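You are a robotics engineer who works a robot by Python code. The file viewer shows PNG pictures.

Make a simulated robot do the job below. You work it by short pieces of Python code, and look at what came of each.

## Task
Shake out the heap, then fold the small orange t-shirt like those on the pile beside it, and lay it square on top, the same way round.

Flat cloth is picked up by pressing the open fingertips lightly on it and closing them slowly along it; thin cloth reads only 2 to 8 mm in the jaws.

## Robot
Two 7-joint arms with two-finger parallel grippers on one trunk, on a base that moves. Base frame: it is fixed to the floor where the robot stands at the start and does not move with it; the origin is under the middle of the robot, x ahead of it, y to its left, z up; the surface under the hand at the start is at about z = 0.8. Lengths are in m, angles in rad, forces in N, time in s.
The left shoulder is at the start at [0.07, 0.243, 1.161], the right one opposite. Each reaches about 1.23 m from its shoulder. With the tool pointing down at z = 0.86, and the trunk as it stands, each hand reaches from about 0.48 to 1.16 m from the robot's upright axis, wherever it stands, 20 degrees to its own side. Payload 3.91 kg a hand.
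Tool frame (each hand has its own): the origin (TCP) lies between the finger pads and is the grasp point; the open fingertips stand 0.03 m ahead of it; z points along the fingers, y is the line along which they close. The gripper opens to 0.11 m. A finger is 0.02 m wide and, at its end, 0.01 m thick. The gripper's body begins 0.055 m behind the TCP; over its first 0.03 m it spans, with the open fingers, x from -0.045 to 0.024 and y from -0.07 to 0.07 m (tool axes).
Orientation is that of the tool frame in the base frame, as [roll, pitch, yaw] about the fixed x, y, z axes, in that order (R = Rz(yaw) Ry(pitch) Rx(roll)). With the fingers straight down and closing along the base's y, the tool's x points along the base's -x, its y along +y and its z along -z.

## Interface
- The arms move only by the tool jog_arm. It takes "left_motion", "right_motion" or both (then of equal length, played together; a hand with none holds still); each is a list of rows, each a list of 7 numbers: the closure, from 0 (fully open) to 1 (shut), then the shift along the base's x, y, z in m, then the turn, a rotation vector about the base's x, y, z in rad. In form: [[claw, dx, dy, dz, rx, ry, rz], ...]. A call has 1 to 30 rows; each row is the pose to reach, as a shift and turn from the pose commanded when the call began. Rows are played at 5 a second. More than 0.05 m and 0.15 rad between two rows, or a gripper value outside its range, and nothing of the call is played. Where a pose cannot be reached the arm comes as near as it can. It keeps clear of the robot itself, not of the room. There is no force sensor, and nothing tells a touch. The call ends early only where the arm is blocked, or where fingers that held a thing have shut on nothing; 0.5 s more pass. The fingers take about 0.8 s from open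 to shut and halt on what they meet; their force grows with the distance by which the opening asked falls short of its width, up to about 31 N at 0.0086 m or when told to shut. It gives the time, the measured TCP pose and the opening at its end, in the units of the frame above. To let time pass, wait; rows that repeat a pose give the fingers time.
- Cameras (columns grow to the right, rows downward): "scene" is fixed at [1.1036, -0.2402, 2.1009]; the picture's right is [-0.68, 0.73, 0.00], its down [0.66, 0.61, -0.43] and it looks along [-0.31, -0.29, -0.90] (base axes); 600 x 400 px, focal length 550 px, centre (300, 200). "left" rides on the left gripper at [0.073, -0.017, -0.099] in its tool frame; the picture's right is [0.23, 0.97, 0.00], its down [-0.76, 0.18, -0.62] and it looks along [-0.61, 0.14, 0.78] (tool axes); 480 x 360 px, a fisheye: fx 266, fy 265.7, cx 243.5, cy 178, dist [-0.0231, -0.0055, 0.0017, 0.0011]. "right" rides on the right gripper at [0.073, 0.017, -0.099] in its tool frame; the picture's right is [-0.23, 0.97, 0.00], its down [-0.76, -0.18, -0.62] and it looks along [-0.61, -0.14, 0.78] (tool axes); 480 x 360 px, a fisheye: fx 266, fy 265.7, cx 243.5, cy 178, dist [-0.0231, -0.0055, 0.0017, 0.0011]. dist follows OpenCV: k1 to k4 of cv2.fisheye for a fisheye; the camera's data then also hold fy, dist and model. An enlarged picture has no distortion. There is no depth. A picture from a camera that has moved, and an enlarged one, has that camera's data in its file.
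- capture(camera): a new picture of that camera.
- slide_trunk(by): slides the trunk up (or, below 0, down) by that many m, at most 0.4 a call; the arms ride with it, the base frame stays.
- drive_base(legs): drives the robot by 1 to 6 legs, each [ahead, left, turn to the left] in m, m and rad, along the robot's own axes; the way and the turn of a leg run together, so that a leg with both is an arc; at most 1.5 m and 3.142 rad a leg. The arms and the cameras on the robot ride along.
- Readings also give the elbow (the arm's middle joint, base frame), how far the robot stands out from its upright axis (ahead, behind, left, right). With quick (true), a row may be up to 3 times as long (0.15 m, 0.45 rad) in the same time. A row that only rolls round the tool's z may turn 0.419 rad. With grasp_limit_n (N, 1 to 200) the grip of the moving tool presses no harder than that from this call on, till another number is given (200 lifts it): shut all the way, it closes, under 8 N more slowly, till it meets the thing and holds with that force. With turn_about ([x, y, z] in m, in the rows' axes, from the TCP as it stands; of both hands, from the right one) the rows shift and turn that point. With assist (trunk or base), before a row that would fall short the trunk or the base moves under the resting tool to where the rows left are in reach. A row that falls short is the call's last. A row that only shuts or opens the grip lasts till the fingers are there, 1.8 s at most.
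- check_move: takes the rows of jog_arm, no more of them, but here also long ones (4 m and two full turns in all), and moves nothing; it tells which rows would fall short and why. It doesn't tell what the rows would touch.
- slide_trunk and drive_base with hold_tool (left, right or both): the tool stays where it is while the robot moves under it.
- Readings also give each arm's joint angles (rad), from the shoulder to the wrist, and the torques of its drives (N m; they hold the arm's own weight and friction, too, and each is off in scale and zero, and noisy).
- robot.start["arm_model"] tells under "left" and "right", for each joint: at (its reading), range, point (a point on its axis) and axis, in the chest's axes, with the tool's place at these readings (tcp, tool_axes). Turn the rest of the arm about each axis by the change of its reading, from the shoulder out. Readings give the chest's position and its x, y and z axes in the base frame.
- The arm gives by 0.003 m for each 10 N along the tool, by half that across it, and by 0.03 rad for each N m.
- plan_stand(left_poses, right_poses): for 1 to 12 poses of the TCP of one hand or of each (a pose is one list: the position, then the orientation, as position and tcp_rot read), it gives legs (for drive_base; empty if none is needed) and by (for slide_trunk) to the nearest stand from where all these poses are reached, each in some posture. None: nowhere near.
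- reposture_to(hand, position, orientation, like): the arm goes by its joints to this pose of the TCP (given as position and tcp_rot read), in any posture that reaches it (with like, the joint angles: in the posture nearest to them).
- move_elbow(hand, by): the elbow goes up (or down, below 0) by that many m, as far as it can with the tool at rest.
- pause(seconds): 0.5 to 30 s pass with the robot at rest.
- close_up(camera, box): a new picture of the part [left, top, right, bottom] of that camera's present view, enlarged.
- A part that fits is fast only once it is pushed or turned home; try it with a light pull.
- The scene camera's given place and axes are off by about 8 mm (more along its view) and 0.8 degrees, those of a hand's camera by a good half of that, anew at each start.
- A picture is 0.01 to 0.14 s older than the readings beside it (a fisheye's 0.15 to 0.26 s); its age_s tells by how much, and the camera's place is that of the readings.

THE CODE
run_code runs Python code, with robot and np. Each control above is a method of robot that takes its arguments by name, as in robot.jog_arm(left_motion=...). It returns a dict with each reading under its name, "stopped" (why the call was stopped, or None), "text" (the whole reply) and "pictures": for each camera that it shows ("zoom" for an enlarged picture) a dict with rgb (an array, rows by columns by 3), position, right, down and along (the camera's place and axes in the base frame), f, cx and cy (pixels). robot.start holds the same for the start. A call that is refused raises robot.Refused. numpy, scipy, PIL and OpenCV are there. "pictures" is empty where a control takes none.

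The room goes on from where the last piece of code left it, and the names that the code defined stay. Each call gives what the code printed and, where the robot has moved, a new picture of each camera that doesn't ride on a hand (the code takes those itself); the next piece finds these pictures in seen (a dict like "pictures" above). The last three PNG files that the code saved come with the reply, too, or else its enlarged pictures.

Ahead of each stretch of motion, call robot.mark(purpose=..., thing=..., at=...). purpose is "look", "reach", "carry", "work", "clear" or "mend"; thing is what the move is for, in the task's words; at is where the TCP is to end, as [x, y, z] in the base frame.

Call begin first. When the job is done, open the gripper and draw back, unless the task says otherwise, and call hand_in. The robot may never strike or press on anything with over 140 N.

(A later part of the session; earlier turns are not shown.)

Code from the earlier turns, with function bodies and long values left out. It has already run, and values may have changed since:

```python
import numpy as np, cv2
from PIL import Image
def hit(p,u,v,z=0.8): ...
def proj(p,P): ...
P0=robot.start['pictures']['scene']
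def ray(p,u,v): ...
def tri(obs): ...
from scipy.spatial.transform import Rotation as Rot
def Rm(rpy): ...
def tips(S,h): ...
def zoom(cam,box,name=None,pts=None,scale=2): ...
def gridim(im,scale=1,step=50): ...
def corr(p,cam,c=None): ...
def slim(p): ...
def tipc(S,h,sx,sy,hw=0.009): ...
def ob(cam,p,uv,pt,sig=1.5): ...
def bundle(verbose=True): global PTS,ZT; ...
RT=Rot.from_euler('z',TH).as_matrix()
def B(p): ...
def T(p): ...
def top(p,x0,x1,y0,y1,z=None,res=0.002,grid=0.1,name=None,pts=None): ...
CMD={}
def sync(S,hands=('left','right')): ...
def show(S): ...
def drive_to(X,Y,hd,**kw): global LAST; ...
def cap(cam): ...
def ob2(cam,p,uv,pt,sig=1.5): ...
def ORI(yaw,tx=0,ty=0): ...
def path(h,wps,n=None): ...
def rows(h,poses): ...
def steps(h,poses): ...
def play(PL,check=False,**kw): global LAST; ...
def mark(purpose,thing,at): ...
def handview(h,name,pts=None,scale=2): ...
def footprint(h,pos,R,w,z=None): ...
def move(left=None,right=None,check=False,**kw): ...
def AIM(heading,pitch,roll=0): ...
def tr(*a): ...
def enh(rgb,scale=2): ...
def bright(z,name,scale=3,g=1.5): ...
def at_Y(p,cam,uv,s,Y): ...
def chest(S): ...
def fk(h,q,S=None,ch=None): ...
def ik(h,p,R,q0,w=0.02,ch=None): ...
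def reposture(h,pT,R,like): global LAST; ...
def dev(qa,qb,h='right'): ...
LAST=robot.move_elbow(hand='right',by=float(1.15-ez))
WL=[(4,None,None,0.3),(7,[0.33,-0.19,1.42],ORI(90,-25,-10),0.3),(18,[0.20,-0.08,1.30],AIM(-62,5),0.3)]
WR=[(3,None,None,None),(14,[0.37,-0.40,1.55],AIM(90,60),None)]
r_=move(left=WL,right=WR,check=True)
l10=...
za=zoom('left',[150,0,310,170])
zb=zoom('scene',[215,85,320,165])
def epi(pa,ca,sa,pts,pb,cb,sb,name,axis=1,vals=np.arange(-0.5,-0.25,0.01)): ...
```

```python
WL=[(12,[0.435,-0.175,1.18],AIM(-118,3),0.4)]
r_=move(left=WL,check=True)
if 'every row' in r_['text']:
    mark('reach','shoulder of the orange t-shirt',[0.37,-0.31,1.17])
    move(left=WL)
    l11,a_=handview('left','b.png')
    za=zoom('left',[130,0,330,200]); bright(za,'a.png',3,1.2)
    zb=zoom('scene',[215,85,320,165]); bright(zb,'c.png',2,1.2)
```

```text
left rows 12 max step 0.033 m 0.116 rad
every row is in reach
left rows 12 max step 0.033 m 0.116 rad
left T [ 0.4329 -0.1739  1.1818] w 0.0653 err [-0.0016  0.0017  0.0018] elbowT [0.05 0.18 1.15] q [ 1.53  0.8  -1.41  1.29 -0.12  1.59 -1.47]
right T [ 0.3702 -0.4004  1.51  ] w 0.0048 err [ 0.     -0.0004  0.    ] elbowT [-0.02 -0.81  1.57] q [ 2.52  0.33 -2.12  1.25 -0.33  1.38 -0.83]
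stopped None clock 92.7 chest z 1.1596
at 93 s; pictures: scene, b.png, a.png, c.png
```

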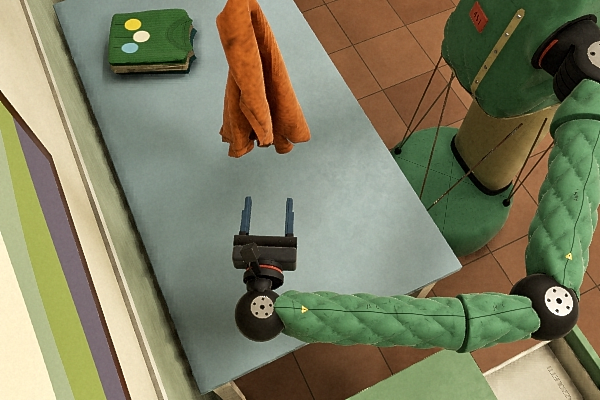

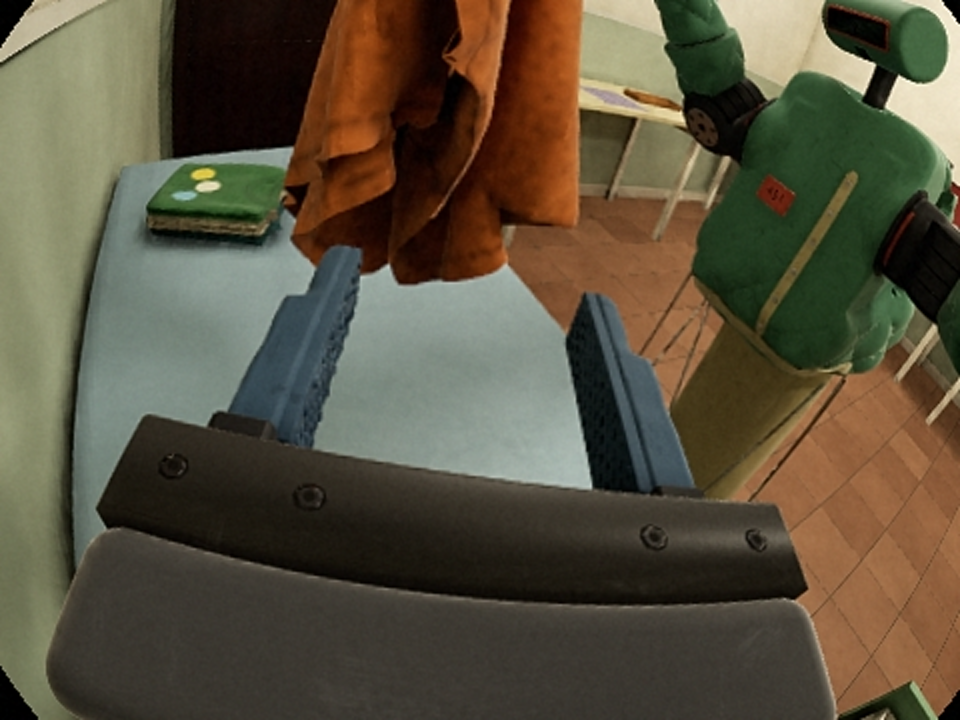

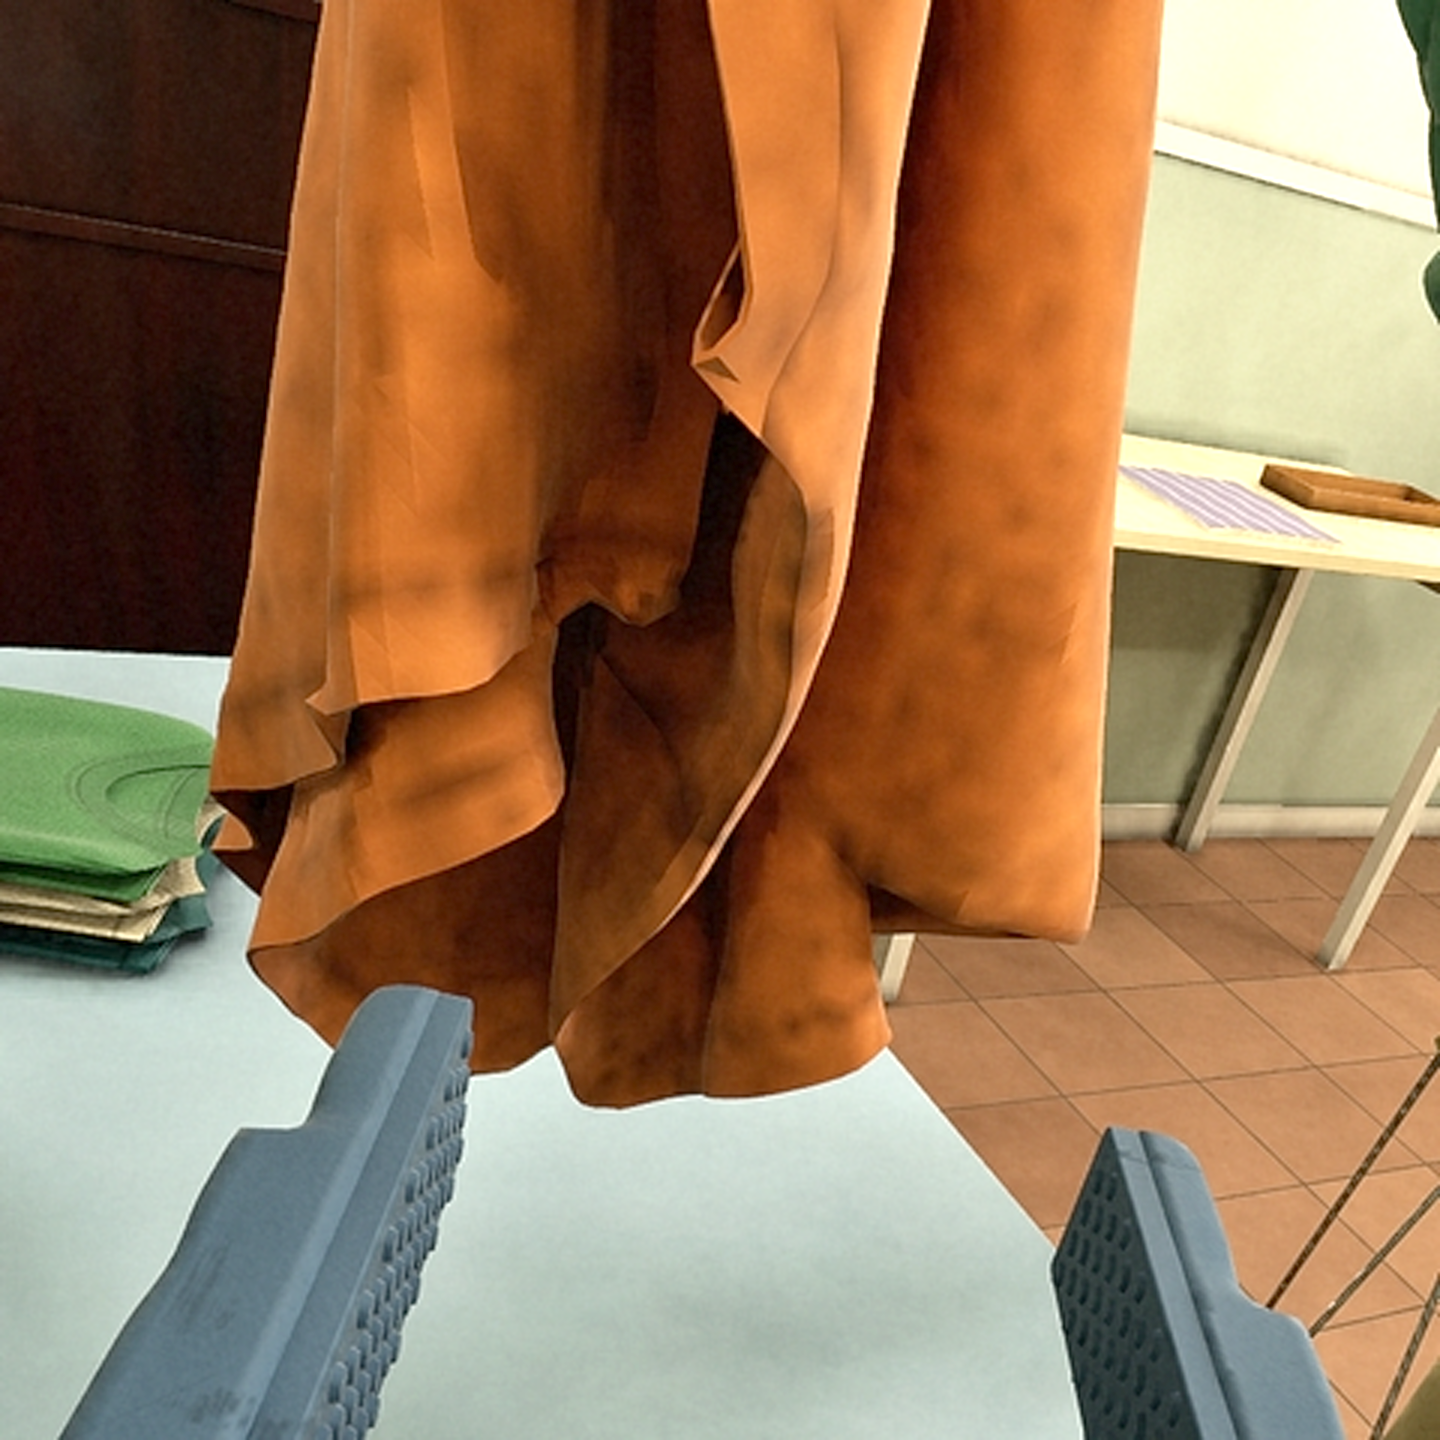

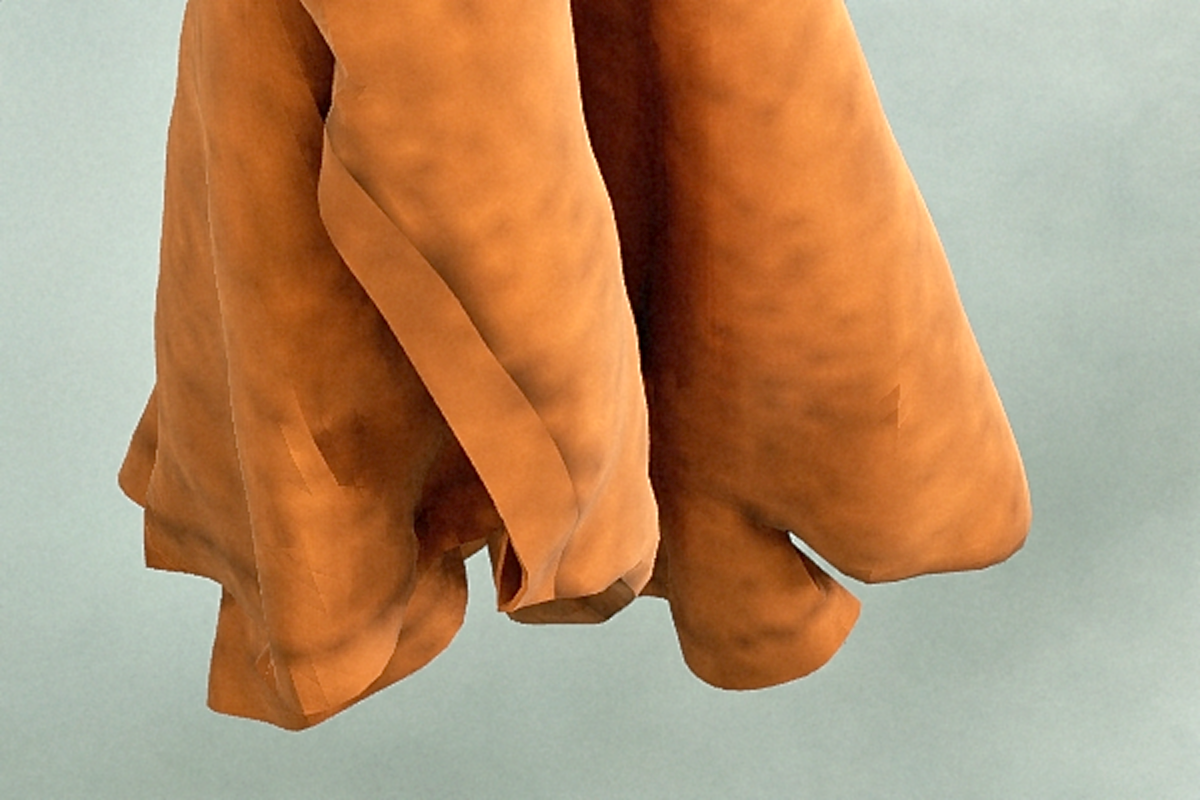

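```python
o=T(corr(l10,'left')['position']); im=bright(za,None,3,1.2); C_=corr(za,'left')
for pnt,c in zip([(0.388,-0.289,1.225),(0.377,-0.30,1.209),(0.364,-0.30,1.197),(0.364,-0.32,1.160),(0.358,-0.34,1.113),(0.342,-0.36,1.065)],[(255,0,0),(0,255,0),(0,0,255),(255,255,0),(255,0,255),(0,255,255)]):
    d=np.array(pnt)-o; Q=np.array([o+d*(y-o[1])/d[1] for y in np.arange(-0.38,-0.27,0.01)]); q=(proj(C_,B(Q))*3).astype(int)
    cv2.polylines(im,[q],False,c,1)
    for i in range(len(q)):
        cv2.circle(im,tuple(q[i]),3,c,-1)
        if i%2==0: cv2.putText(im,'%.0f,%.0f,%.0f'%(Q[i][0]*1000,-Q[i][1]*1000,Q[i][2]*1000),(q[i][0]+4,q[i][1]+12),0,0.4,c,1)
Image.fromarray(im[250:1200,350:1150]).resize((1280,1520),Image.LANCZOS).save('a.png')
print(tr((za,'left',3,(697,362)),(zb,'scene',2,(505,608))), tr((za,'left',3,(888,1040)),(zb,'scene',2,(860,600))))
```

```text
(array([ 0.4  , -0.286,  1.233]), array([0.0002, 0.0002])) (array([ 0.304, -0.336,  1.094]), array([0.0003, 0.0003]))
at 93 s; pictures: a.png
```

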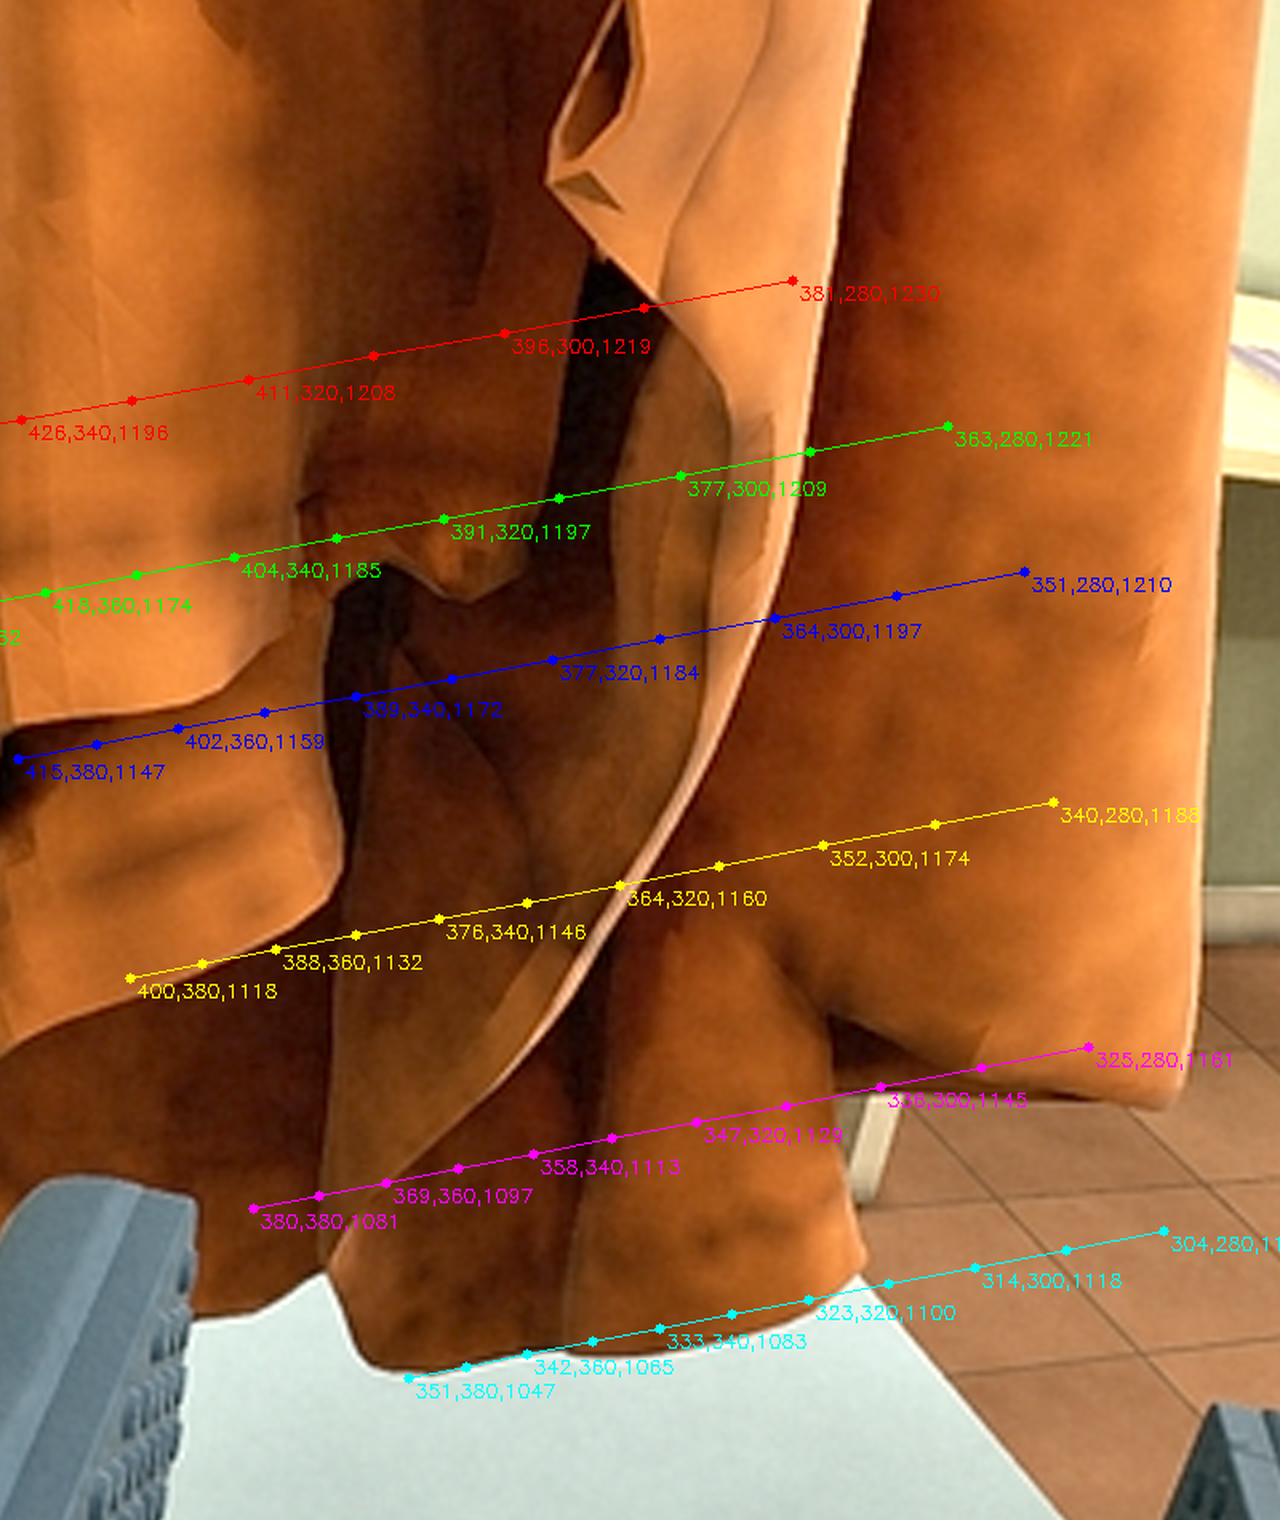

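```python
G=np.array([0.369,-0.327,1.148]); Rg=AIM(-118,-12); f_=(RT.T@Rg)[:,2]
WL=[(5,G-0.075*f_,Rg,0.62),(9,G,None,0.62)]
r_=move(left=WL,check=True)
if 'every row' in r_['text']:
    mark('reach','shoulder of the orange t-shirt',G)
    move(left=WL)
    l12,a_=handview('left','b.png')
    zb=zoom('scene',[215,100,320,180]); bright(zb,'c.png',2,1.2)
```

```text
left rows 9 max step 0.025 m 0.072 rad
every row is in reach
left rows 9 max step 0.025 m 0.072 rad
left T [ 0.3678 -0.3254  1.1504] w 0.0419 err [-0.0005  0.0019  0.0024] elbowT [0.06 0.16 1.09] q [ 1.39  0.75 -1.38  1.56  0.06  1.27 -1.57]
right T [ 0.3706 -0.4004  1.5095] w 0.0048 err [ 0.0004 -0.0006 -0.0005] elbowT [-0.02 -0.81  1.57] q [ 2.51  0.33 -2.12  1.24 -0.33  1.38 -0.83]
stopped None clock 95.0 chest z 1.1596
at 96 s; pictures: scene, b.png, c.png
```

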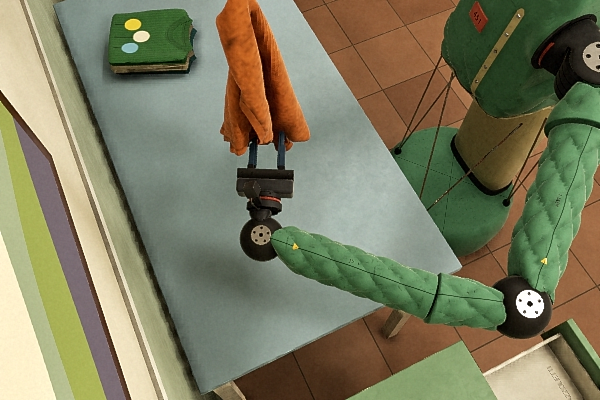

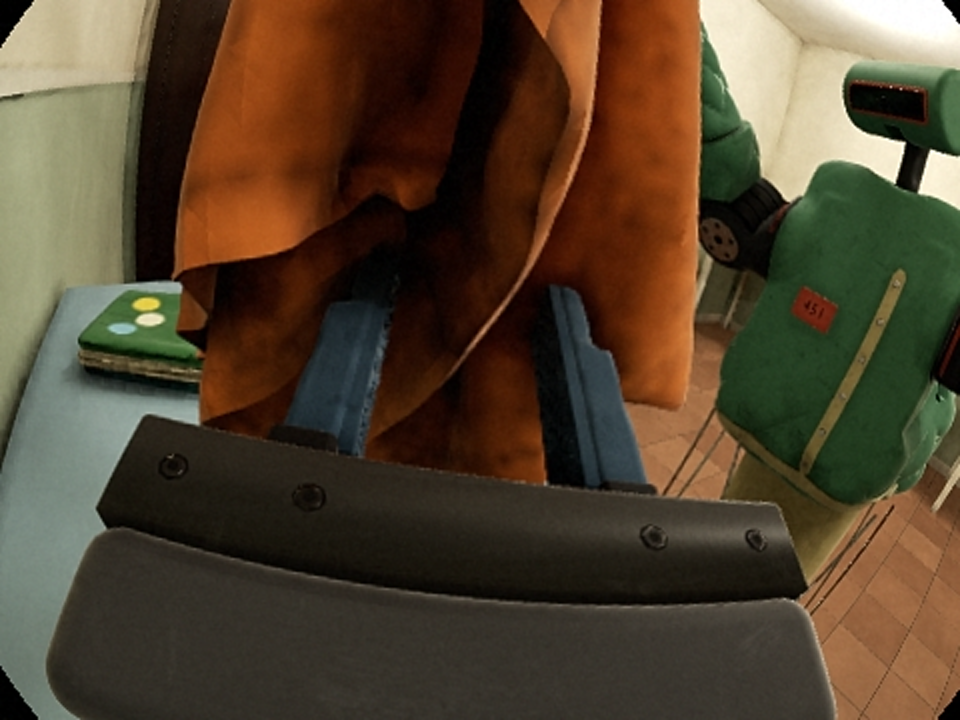

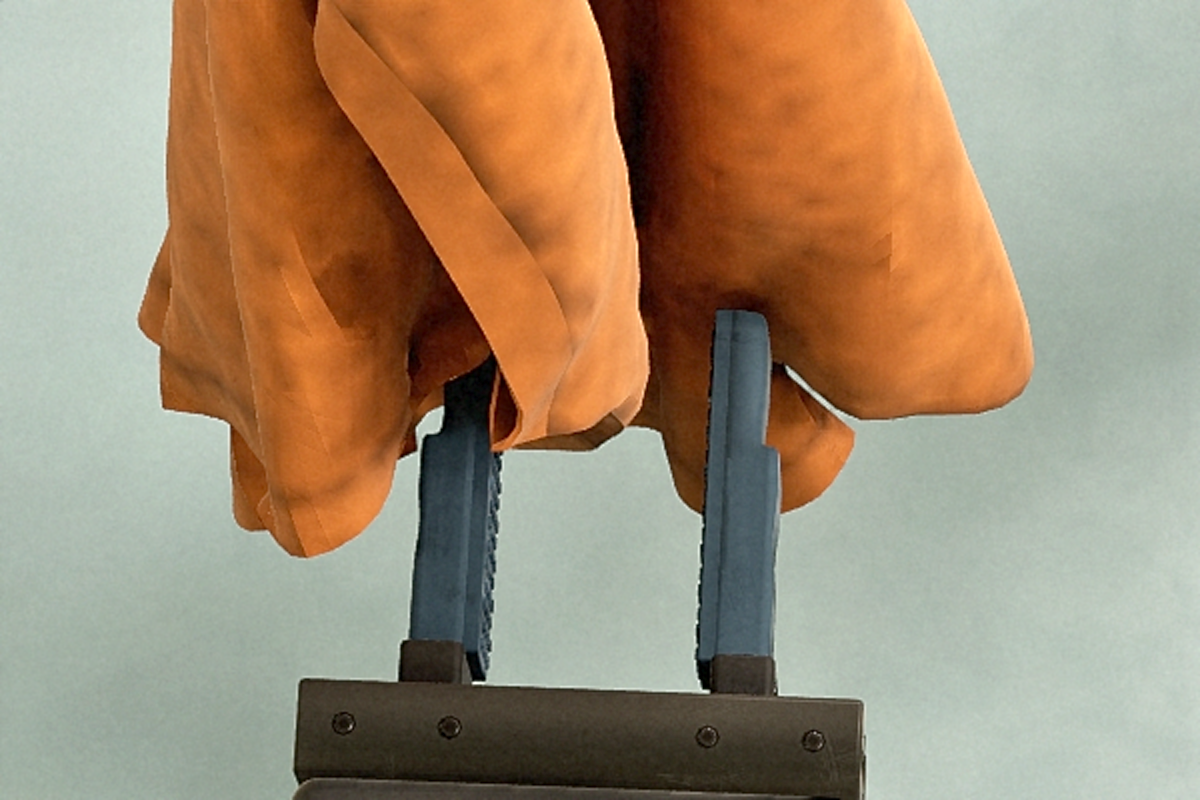

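```python
move(left=[(4,None,None,1.0)])
WL=[(6,[0.36,-0.235,1.20],AIM(-110,15),None),(17,[0.34,-0.215,1.37],AIM(-90,82),None)]
WR=[(6,[0.36,-0.45,1.45],AIM(90,62),None),(17,[0.34,-0.55,1.31],AIM(90,66),None)]
pl,pr=path('left',WL),path('right',WR); print([round(np.linalg.norm(a[0]-b[0]),3) for a,b in zip(pl,pr)])
r_=move(left=WL,right=WR,check=True)
def views(box,names=('lr.png','a.png'),g=1.2,scale=3):
    global HL,HR,ZS
    HL,a_=handview('left',None); HR,b_=handview('right',None)
    Image.fromarray(np.hstack([a_,b_])).save(names[0])
    ZS=zoom('scene',box); bright(ZS,names[1],scale,g)
if 'every row' in r_['text'] and LAST['left_width']>0.001:
    mark('work','shake out the orange t-shirt',[0.34,-0.215,1.37])
    move(left=WL,right=WR)
    views([140,0,380,220])
```

```text
left rows 4 max step 0.000 m 0.000 rad
left T [ 0.3678 -0.3253  1.1494] w 0.0026 err [-0.0005  0.002   0.0014] elbowT [0.06 0.16 1.09] q [ 1.39  0.75 -1.38  1.56  0.06  1.27 -1.57]
right T [ 0.3706 -0.4006  1.5097] w 0.0048 err [ 0.0003 -0.0007 -0.0003] elbowT [-0.02 -0.81  1.57] q [ 2.51  0.33 -2.12  1.24 -0.33  1.38 -0.83]
stopped None clock 98.6 chest z 1.1595
[np.float64(0.364), np.float64(0.357), np.float64(0.349), np.float64(0.342), np.float64(0.337), np.float64(0.33), np.float64(0.32), np.float64(0.31), np.float64(0.301), np.float64(0.297), np.float64(0.297), np.float64(0.302), np.float64(0.31), np.float64(0.321), np.float64(0.331), np.float64(0.338), np.float64(0.34)]
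left rows 17 max step 0.022 m 0.148 rad
right rows 17 max step 0.021 m 0.008 rad
every row is in reach
left rows 17 max step 0.022 m 0.148 rad
right rows 17 max step 0.021 m 0.008 rad
left T [ 0.3386 -0.2131  1.3716] w 0.0026 err [-0.0007  0.0023  0.0016] elbowT [-0.02  0.15  1.43] q [ 2.27  0.73 -1.8   1.58 -0.96  1.7  -0.71]
right T [ 0.3398 -0.5494  1.3104] w 0.0048 err [0.     0.0006 0.0004] elbowT [-0.04 -0.97  1.49] q [ 2.44  0.65 -2.17  1.68 -0.62  1.22 -0.82]
stopped None clock 103.5 chest z 1.16
at 105 s; pictures: scene, lr.png, a.png
```

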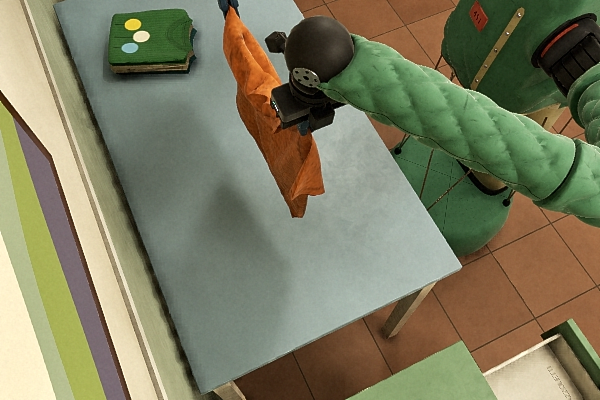

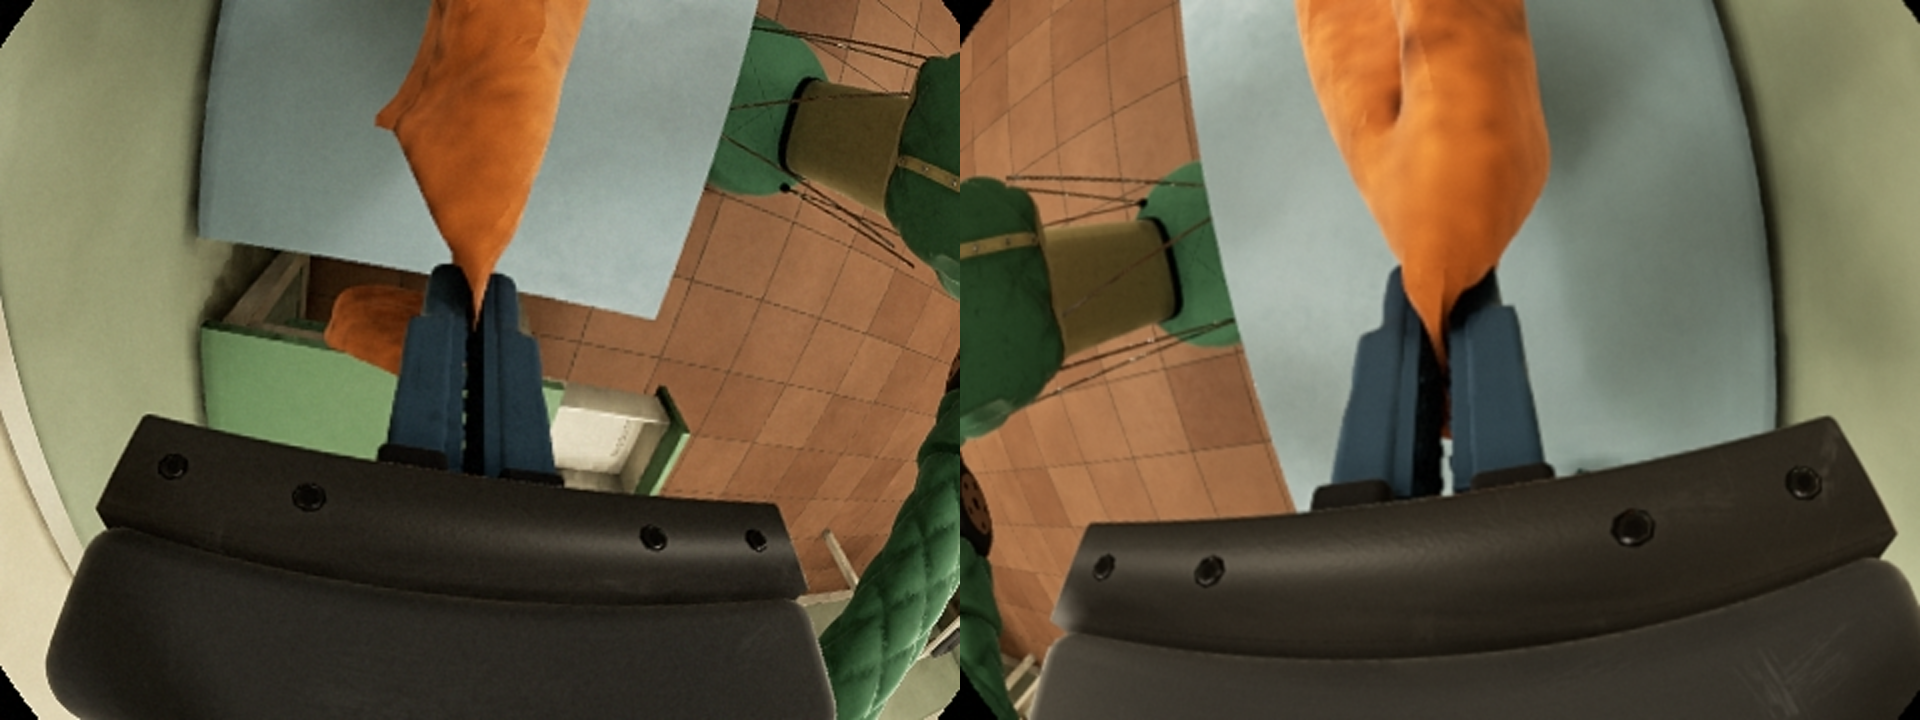

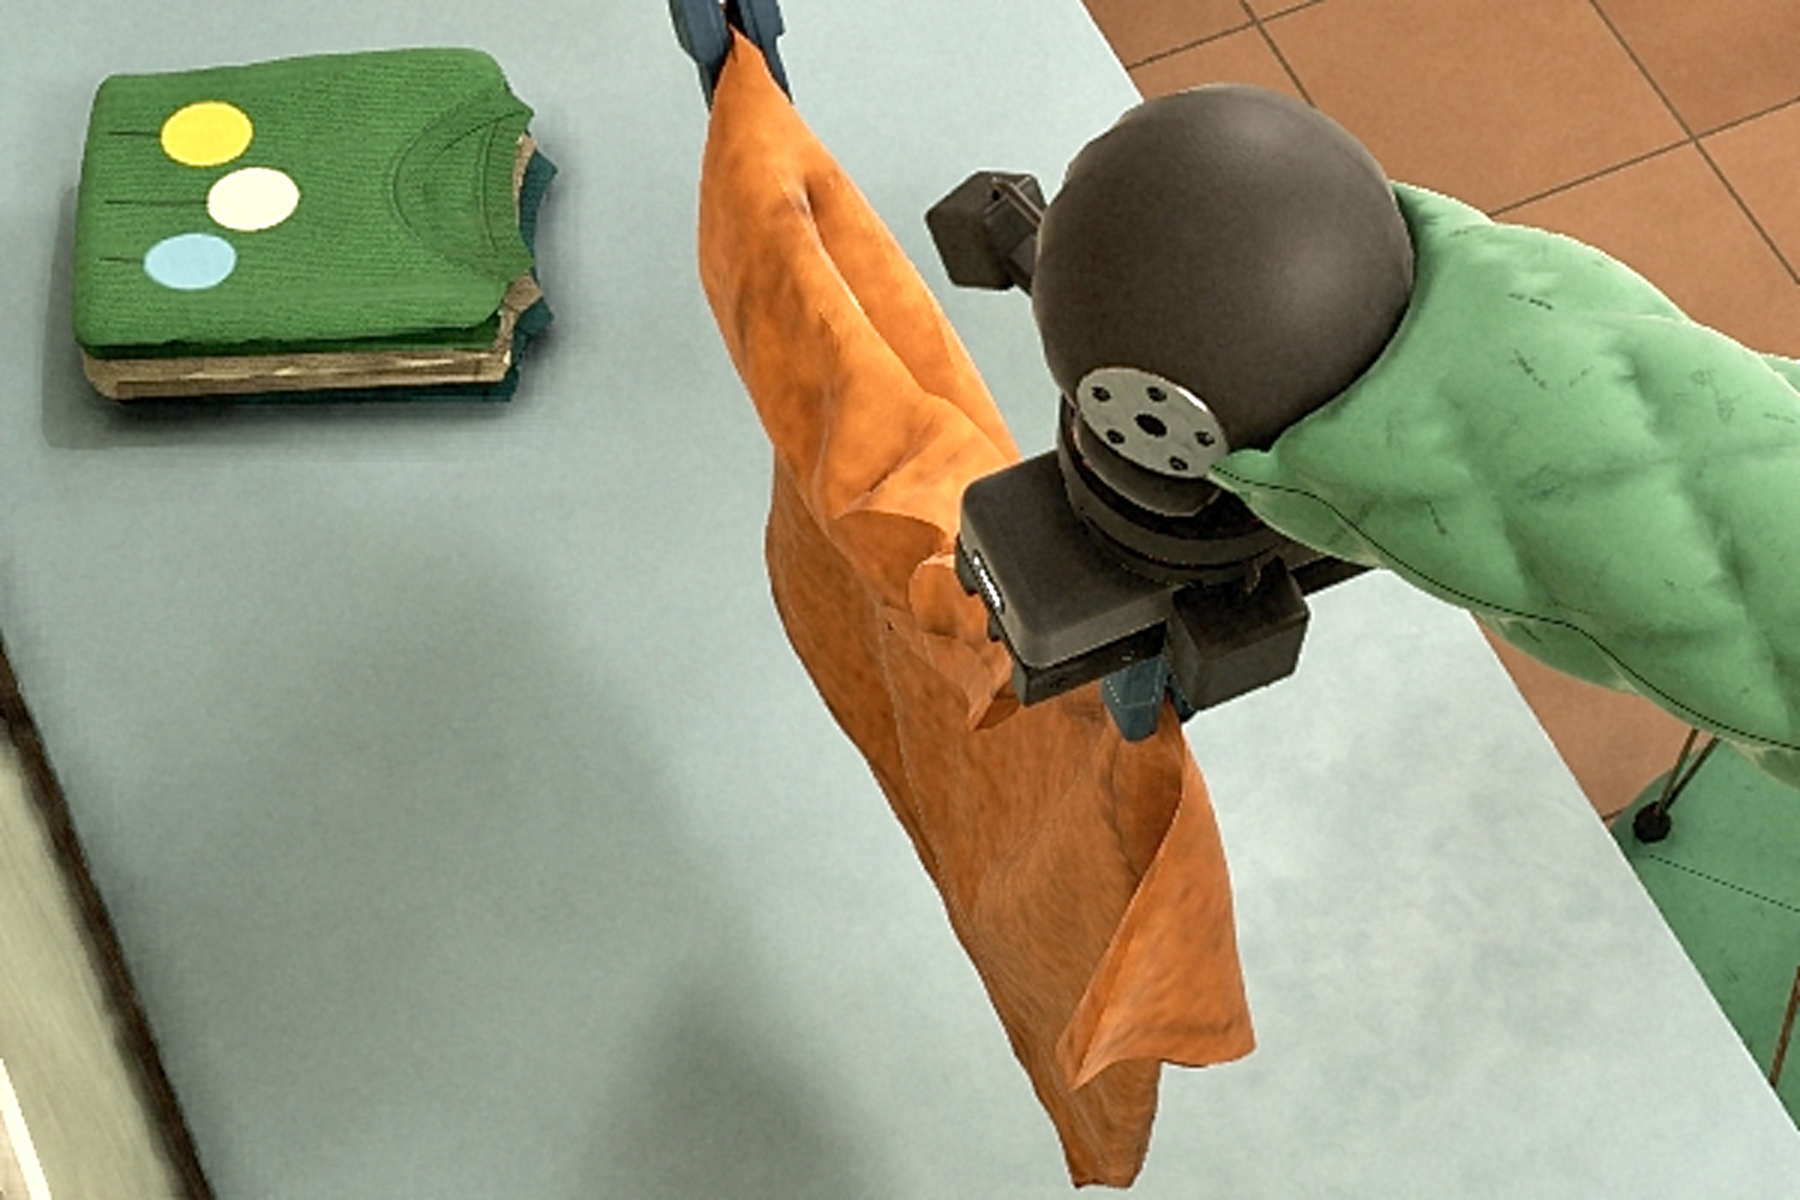

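```python
show(LAST)
def TILT(R,ty): return RT@Rot.from_euler('y',ty,degrees=True).as_matrix()@RT.T@R
def lay_wps(YL=-0.275):
    pts=[(12,0.02,1.31,0,0),(18,-0.02,1.18,0,0),(23,0.10,1.14,12,5),(28,0.25,1.035,30,12),(33,0.40,0.925,55,20),(38,0.495,0.868,75,22),(41,0.505,0.845,85,22)]
    WL=[];WR=[]
    for t,X,z,a,ty in pts:
        a=np.radians(a); s=np.array([np.sin(a),0,np.cos(a)])
        WL.append((t,[X,YL,z],TILT(AIM(-90,82),ty),None)); WR.append((t,np.array([X,YL-0.343,z])-0.058*s,TILT(AIM(90,66),ty),None))
    return WL,WR
WL,WR=lay_wps()
r_=move(left=WL,right=WR,check=True)
```

```text
left T [ 0.3386 -0.2131  1.3716] w 0.0026 err [-0.0007  0.0023  0.0016] elbowT [-0.02  0.15  1.43] q [ 2.27  0.73 -1.8   1.58 -0.96  1.7  -0.71]
right T [ 0.3398 -0.5494  1.3104] w 0.0048 err [0.     0.0006 0.0004] elbowT [-0.04 -0.97  1.49] q [ 2.44  0.65 -2.17  1.68 -0.62  1.22 -0.82]
stopped None clock 103.5 chest z 1.16
left rows 41 max step 0.040 m 0.033 rad
right rows 41 max step 0.036 m 0.033 rad
left hand would fall short: row 13 (row 13: joint 4 at its end (1 is at the shoulder); short by 0.004 m and 0.0 rad; another posture of the arm reaches the last pose; with assist the robot looks for a place from which the rows are in reach)
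right hand would fall short: row 12, 13, 14, 15 (row 12: joint 4 at its end (1 is at the shoulder); short by 0.03 m and 0.0 rad; another posture of the arm reaches the last pose; with assist the robot looks for a place from which the rows are in reach)
at 105 s; pictures: scene
```

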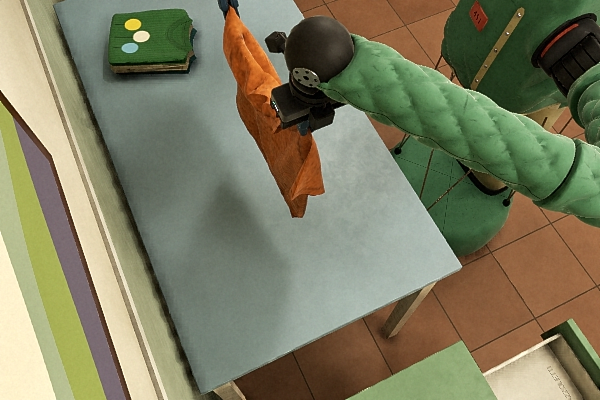

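```python
def lay_wps(YL=-0.275):
    pts=[(12,0.02,1.31,0,14),(18,-0.02,1.18,0,20),(23,0.10,1.14,12,20),(28,0.25,1.035,30,20),(33,0.40,0.925,55,22),(38,0.495,0.868,75,22),(41,0.505,0.845,85,22)]
    WL=[];WR=[]
    for t,X,z,a,ty in pts:
        a=np.radians(a); s=np.array([np.sin(a),0,np.cos(a)])
        WL.append((t,[X,YL,z],TILT(AIM(-90,82),ty),None)); WR.append((t,np.array([X,YL-0.343,z])-0.058*s,TILT(AIM(90,66),ty),None))
    return WL,WR
WL,WR=lay_wps()
r_=move(left=WL,right=WR,check=True)
if 'every row' in r_['text']:
    mark('work','shake out the orange t-shirt',[0.34,-0.215,1.37])
    seq=[(0,0,0.09),(0,0,0.09),(0,0,-0.05),(0,0,-0.05),(0,0,0.09),(0,0,0.09),(0,0,-0.02),(0,0,-0.02)]
    play({h:[(CMD[h][0]+RT@np.array(s),CMD[h][1],1.0) for s in seq] for h in('left','right')},quick=True)
    if LAST['left_width']>0.001 and LAST['right_width']>0.001:
        mark('work','lay the orange t-shirt flat, face down',WL[-1][1])
        PL={'left':path('left',WL),'right':path('right',WR)}
        play({h:PL[h][:18] for h in PL}); play({h:PL[h][18:] for h in PL})
        views([150,40,450,330])
```

```text
left rows 41 max step 0.040 m 0.025 rad
right rows 41 max step 0.036 m 0.025 rad
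every row is in reach
left rows 8 max step 0.140 m 0.000 rad
right rows 8 max step 0.140 m 0.000 rad
left T [ 0.3438 -0.2129  1.3477] w 0.0026 err [ 0.0043  0.0006 -0.0023] elbowT [-0.02  0.15  1.42] q [ 2.26  0.74 -1.82  1.6  -0.98  1.67 -0.71]
right T [ 0.3446 -0.5486  1.2863] w 0.0048 err [ 0.0048 -0.0003 -0.0037] elbowT [-0.03 -0.97  1.48] q [ 2.42  0.65 -2.18  1.7  -0.63  1.19 -0.82]
stopped None clock 107.9 chest z 1.1597
left rows 18 max step 0.035 m 0.025 rad
right rows 18 max step 0.035 m 0.025 rad
left T [-0.021  -0.2735  1.1815] w 0.0026 err [-0.0004  0.0018  0.0015] elbowT [-0.09  0.24  1.38] q [ 2.3   0.96 -1.83  2.42 -0.69  1.43 -0.21]
right T [-0.0197 -0.6179  1.1225] w 0.0048 err [ 0.0003 -0.0001  0.0005] elbowT [-0.16 -1.15  1.33] q [ 2.42  1.16 -2.14  2.51 -0.74  1.19 -0.38]
stopped None clock 112.8 chest z 1.1602
left rows 23 max step 0.040 m 0.010 rad
right rows 23 max step 0.035 m 0.010 rad
left T [ 0.5039 -0.2732  0.8465] w 0.0026 err [-0.0004  0.0021  0.0015] elbowT [0.16 0.01 1.19] q [ 1.65  0.41 -2.01  1.12 -0.99  1.47 -0.98]
right T [ 0.4475 -0.6179  0.8402] w 0.0048 err [ 0.0003 -0.      0.0003] elbowT [ 0.12 -0.95  1.2 ] q [ 1.7   0.62 -2.1   1.36 -0.76  1.23 -1.04]
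stopped None clock 118.1 chest z 1.1599
at 118 s; pictures: scene, lr.png, a.png
```

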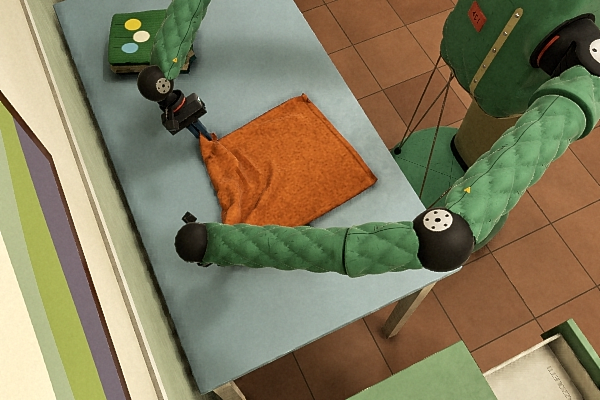

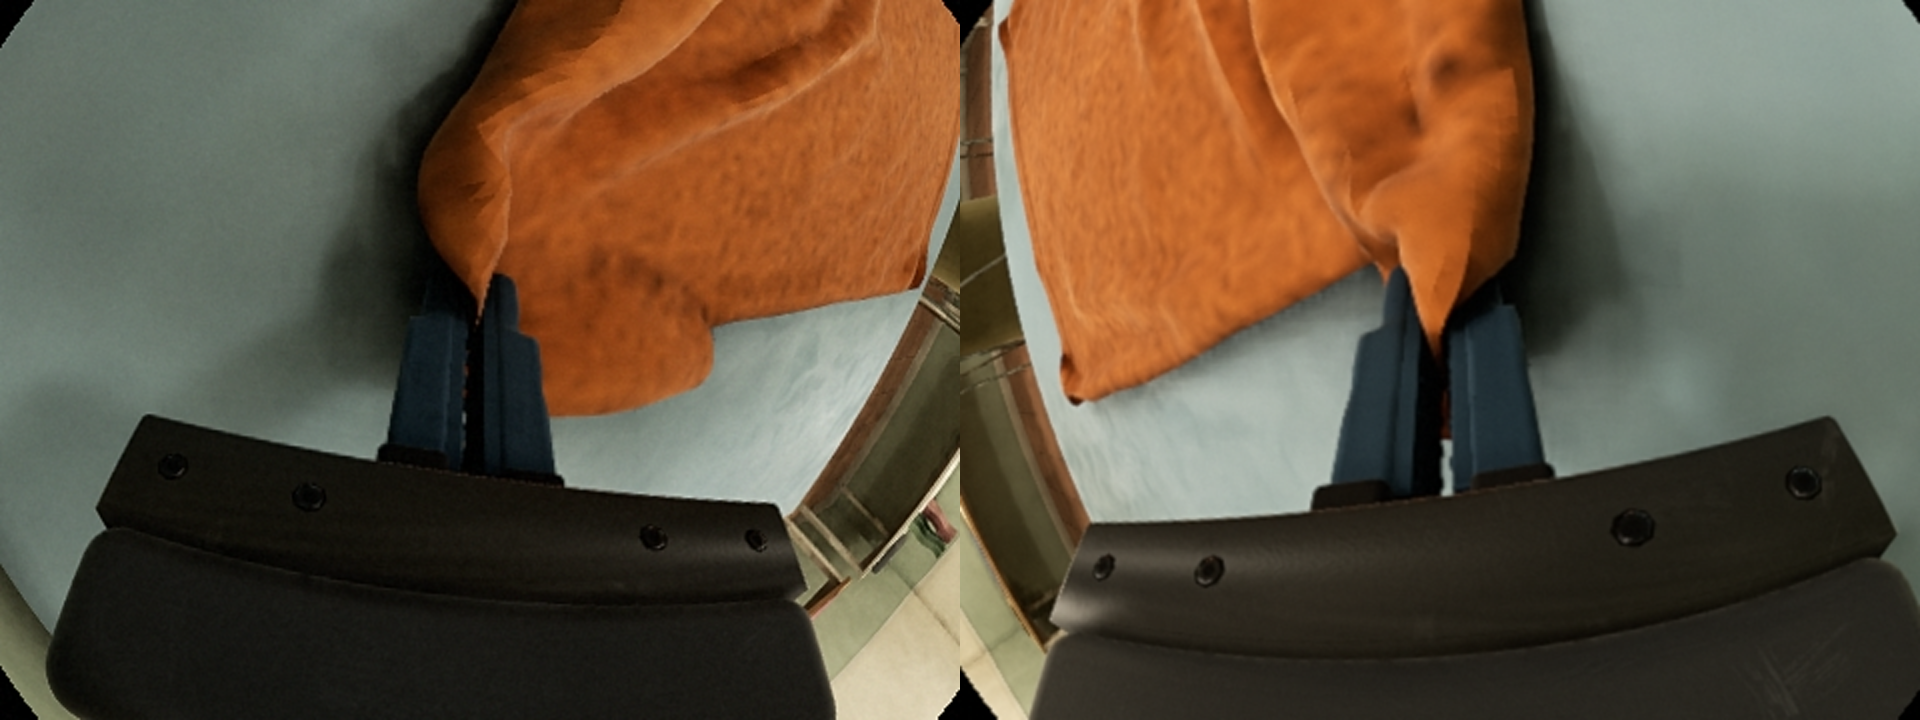

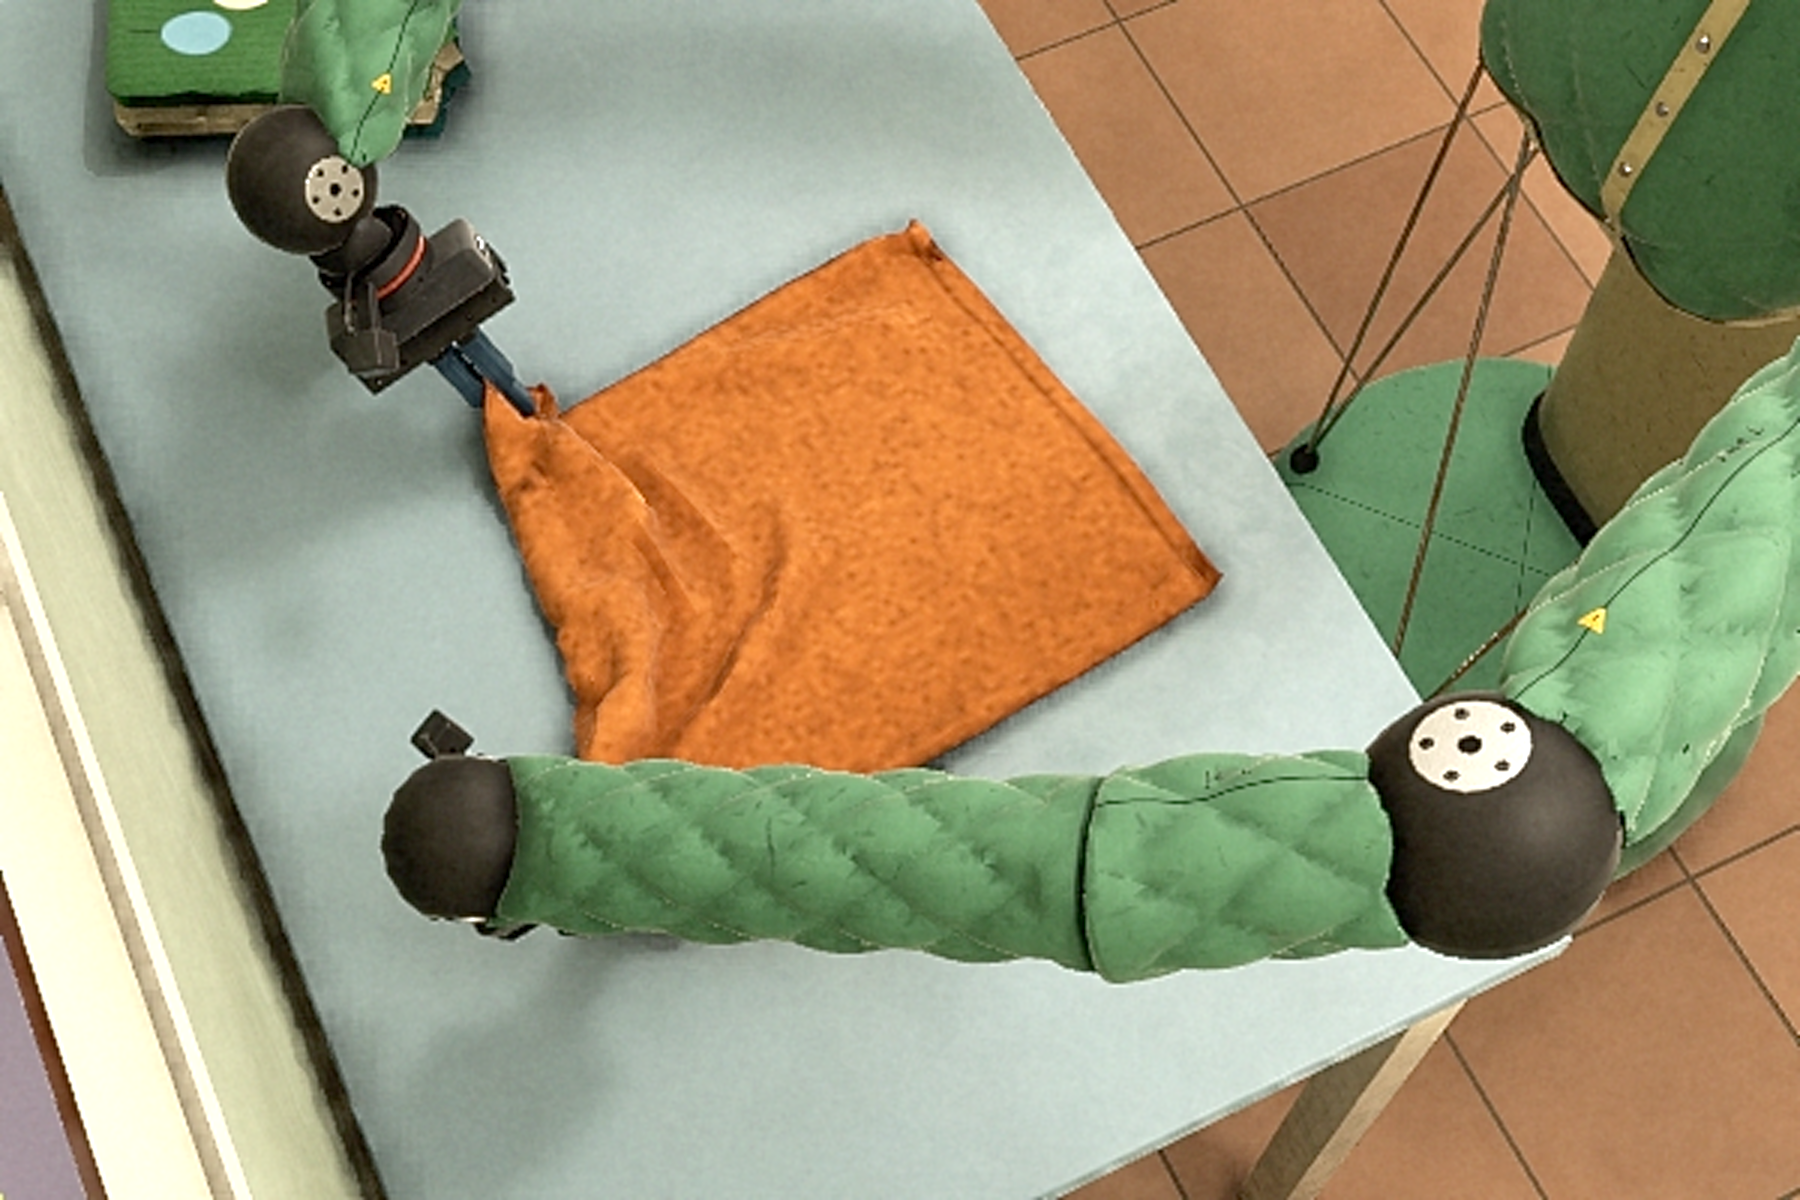

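```python
ZT=0.799
def smap(x0,x1,y0,y1,name,z=None,res=0.0006,grid=0.05,pts=None,g=1.25):
    z=ZT+0.004 if z is None else z
    c=corr(P0,'scene'); q=proj(c,B(np.array([[x,y,z] for x in(x0,x1) for y in(y0,y1)])))
    lo=np.maximum(q.min(0),0); hi=np.minimum(q.max(0),[600,400]); acc=None
    nx=max(1,int(np.ceil((hi[0]-lo[0])/150))); ny=max(1,int(np.ceil((hi[1]-lo[1])/100)))
    for i in range(nx):
        for j in range(ny):
            bx=[lo[0]+(hi[0]-lo[0])*i/nx-2,lo[1]+(hi[1]-lo[1])*j/ny-2,lo[0]+(hi[0]-lo[0])*(i+1)/nx+3,lo[1]+(hi[1]-lo[1])*(j+1)/ny+3]
            bx=np.clip(bx,0,[600,400,600,400]); p=corr(zoom('scene',bx),'scene')
            im=top(p,x0,x1,y0,y1,z,res,0); p2=dict(p); p2['rgb']=np.full_like(p['rgb'],255); m=top(p2,x0,x1,y0,y1,z,res,0)[...,0]==255
            m=cv2.erode(m.astype(np.uint8),np.ones((3,3)))>0
            if acc is None: acc=np.zeros_like(im)
            acc[m]=im[m]
    raw=acc.copy(); im=(255*np.clip(acc/255.*g,0,1)**0.9).astype(np.uint8); ov=im.copy()
    gxs=np.arange(np.ceil(x0/grid)*grid,x1,grid); gys=np.arange(np.ceil(y0/grid)*grid,y1,grid)
    for gx in gxs: r_=int(round((x1-gx)/res)); cv2.line(ov,(0,r_),(im.shape[1],r_),(255,255,255),1)
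    for gy in gys: c_=int(round((y1-gy)/res)); cv2.line(ov,(c_,0),(c_,im.shape[0]),(255,255,255),1)
    im=cv2.addWeighted(im,0.75,ov,0.25,0)
    for gx in gxs: cv2.putText(im,'%.2f'%gx,(2,int(round((x1-gx)/res))-2),0,0.45,(0,0,120),1)
    for gy in gys: cv2.putText(im,'%.2f'%gy,(int(round((y1-gy)/res))+2,12),0,0.45,(0,0,120),1)
    if pts is not None:
        for q in pts: cv2.circle(im,(int((y1-q[1])/res),int((x1-q[0])/res)),3,(255,0,255),-1)
    Image.fromarray(im).save(name); return raw
smap(0.0,0.62,-0.75,-0.12,'a.png');
z_=zoom('scene',[180,120,290,240]); bright(z_,'b.png',3,1.2);
```

```text
at 118 s; pictures: a.png, b.png
```

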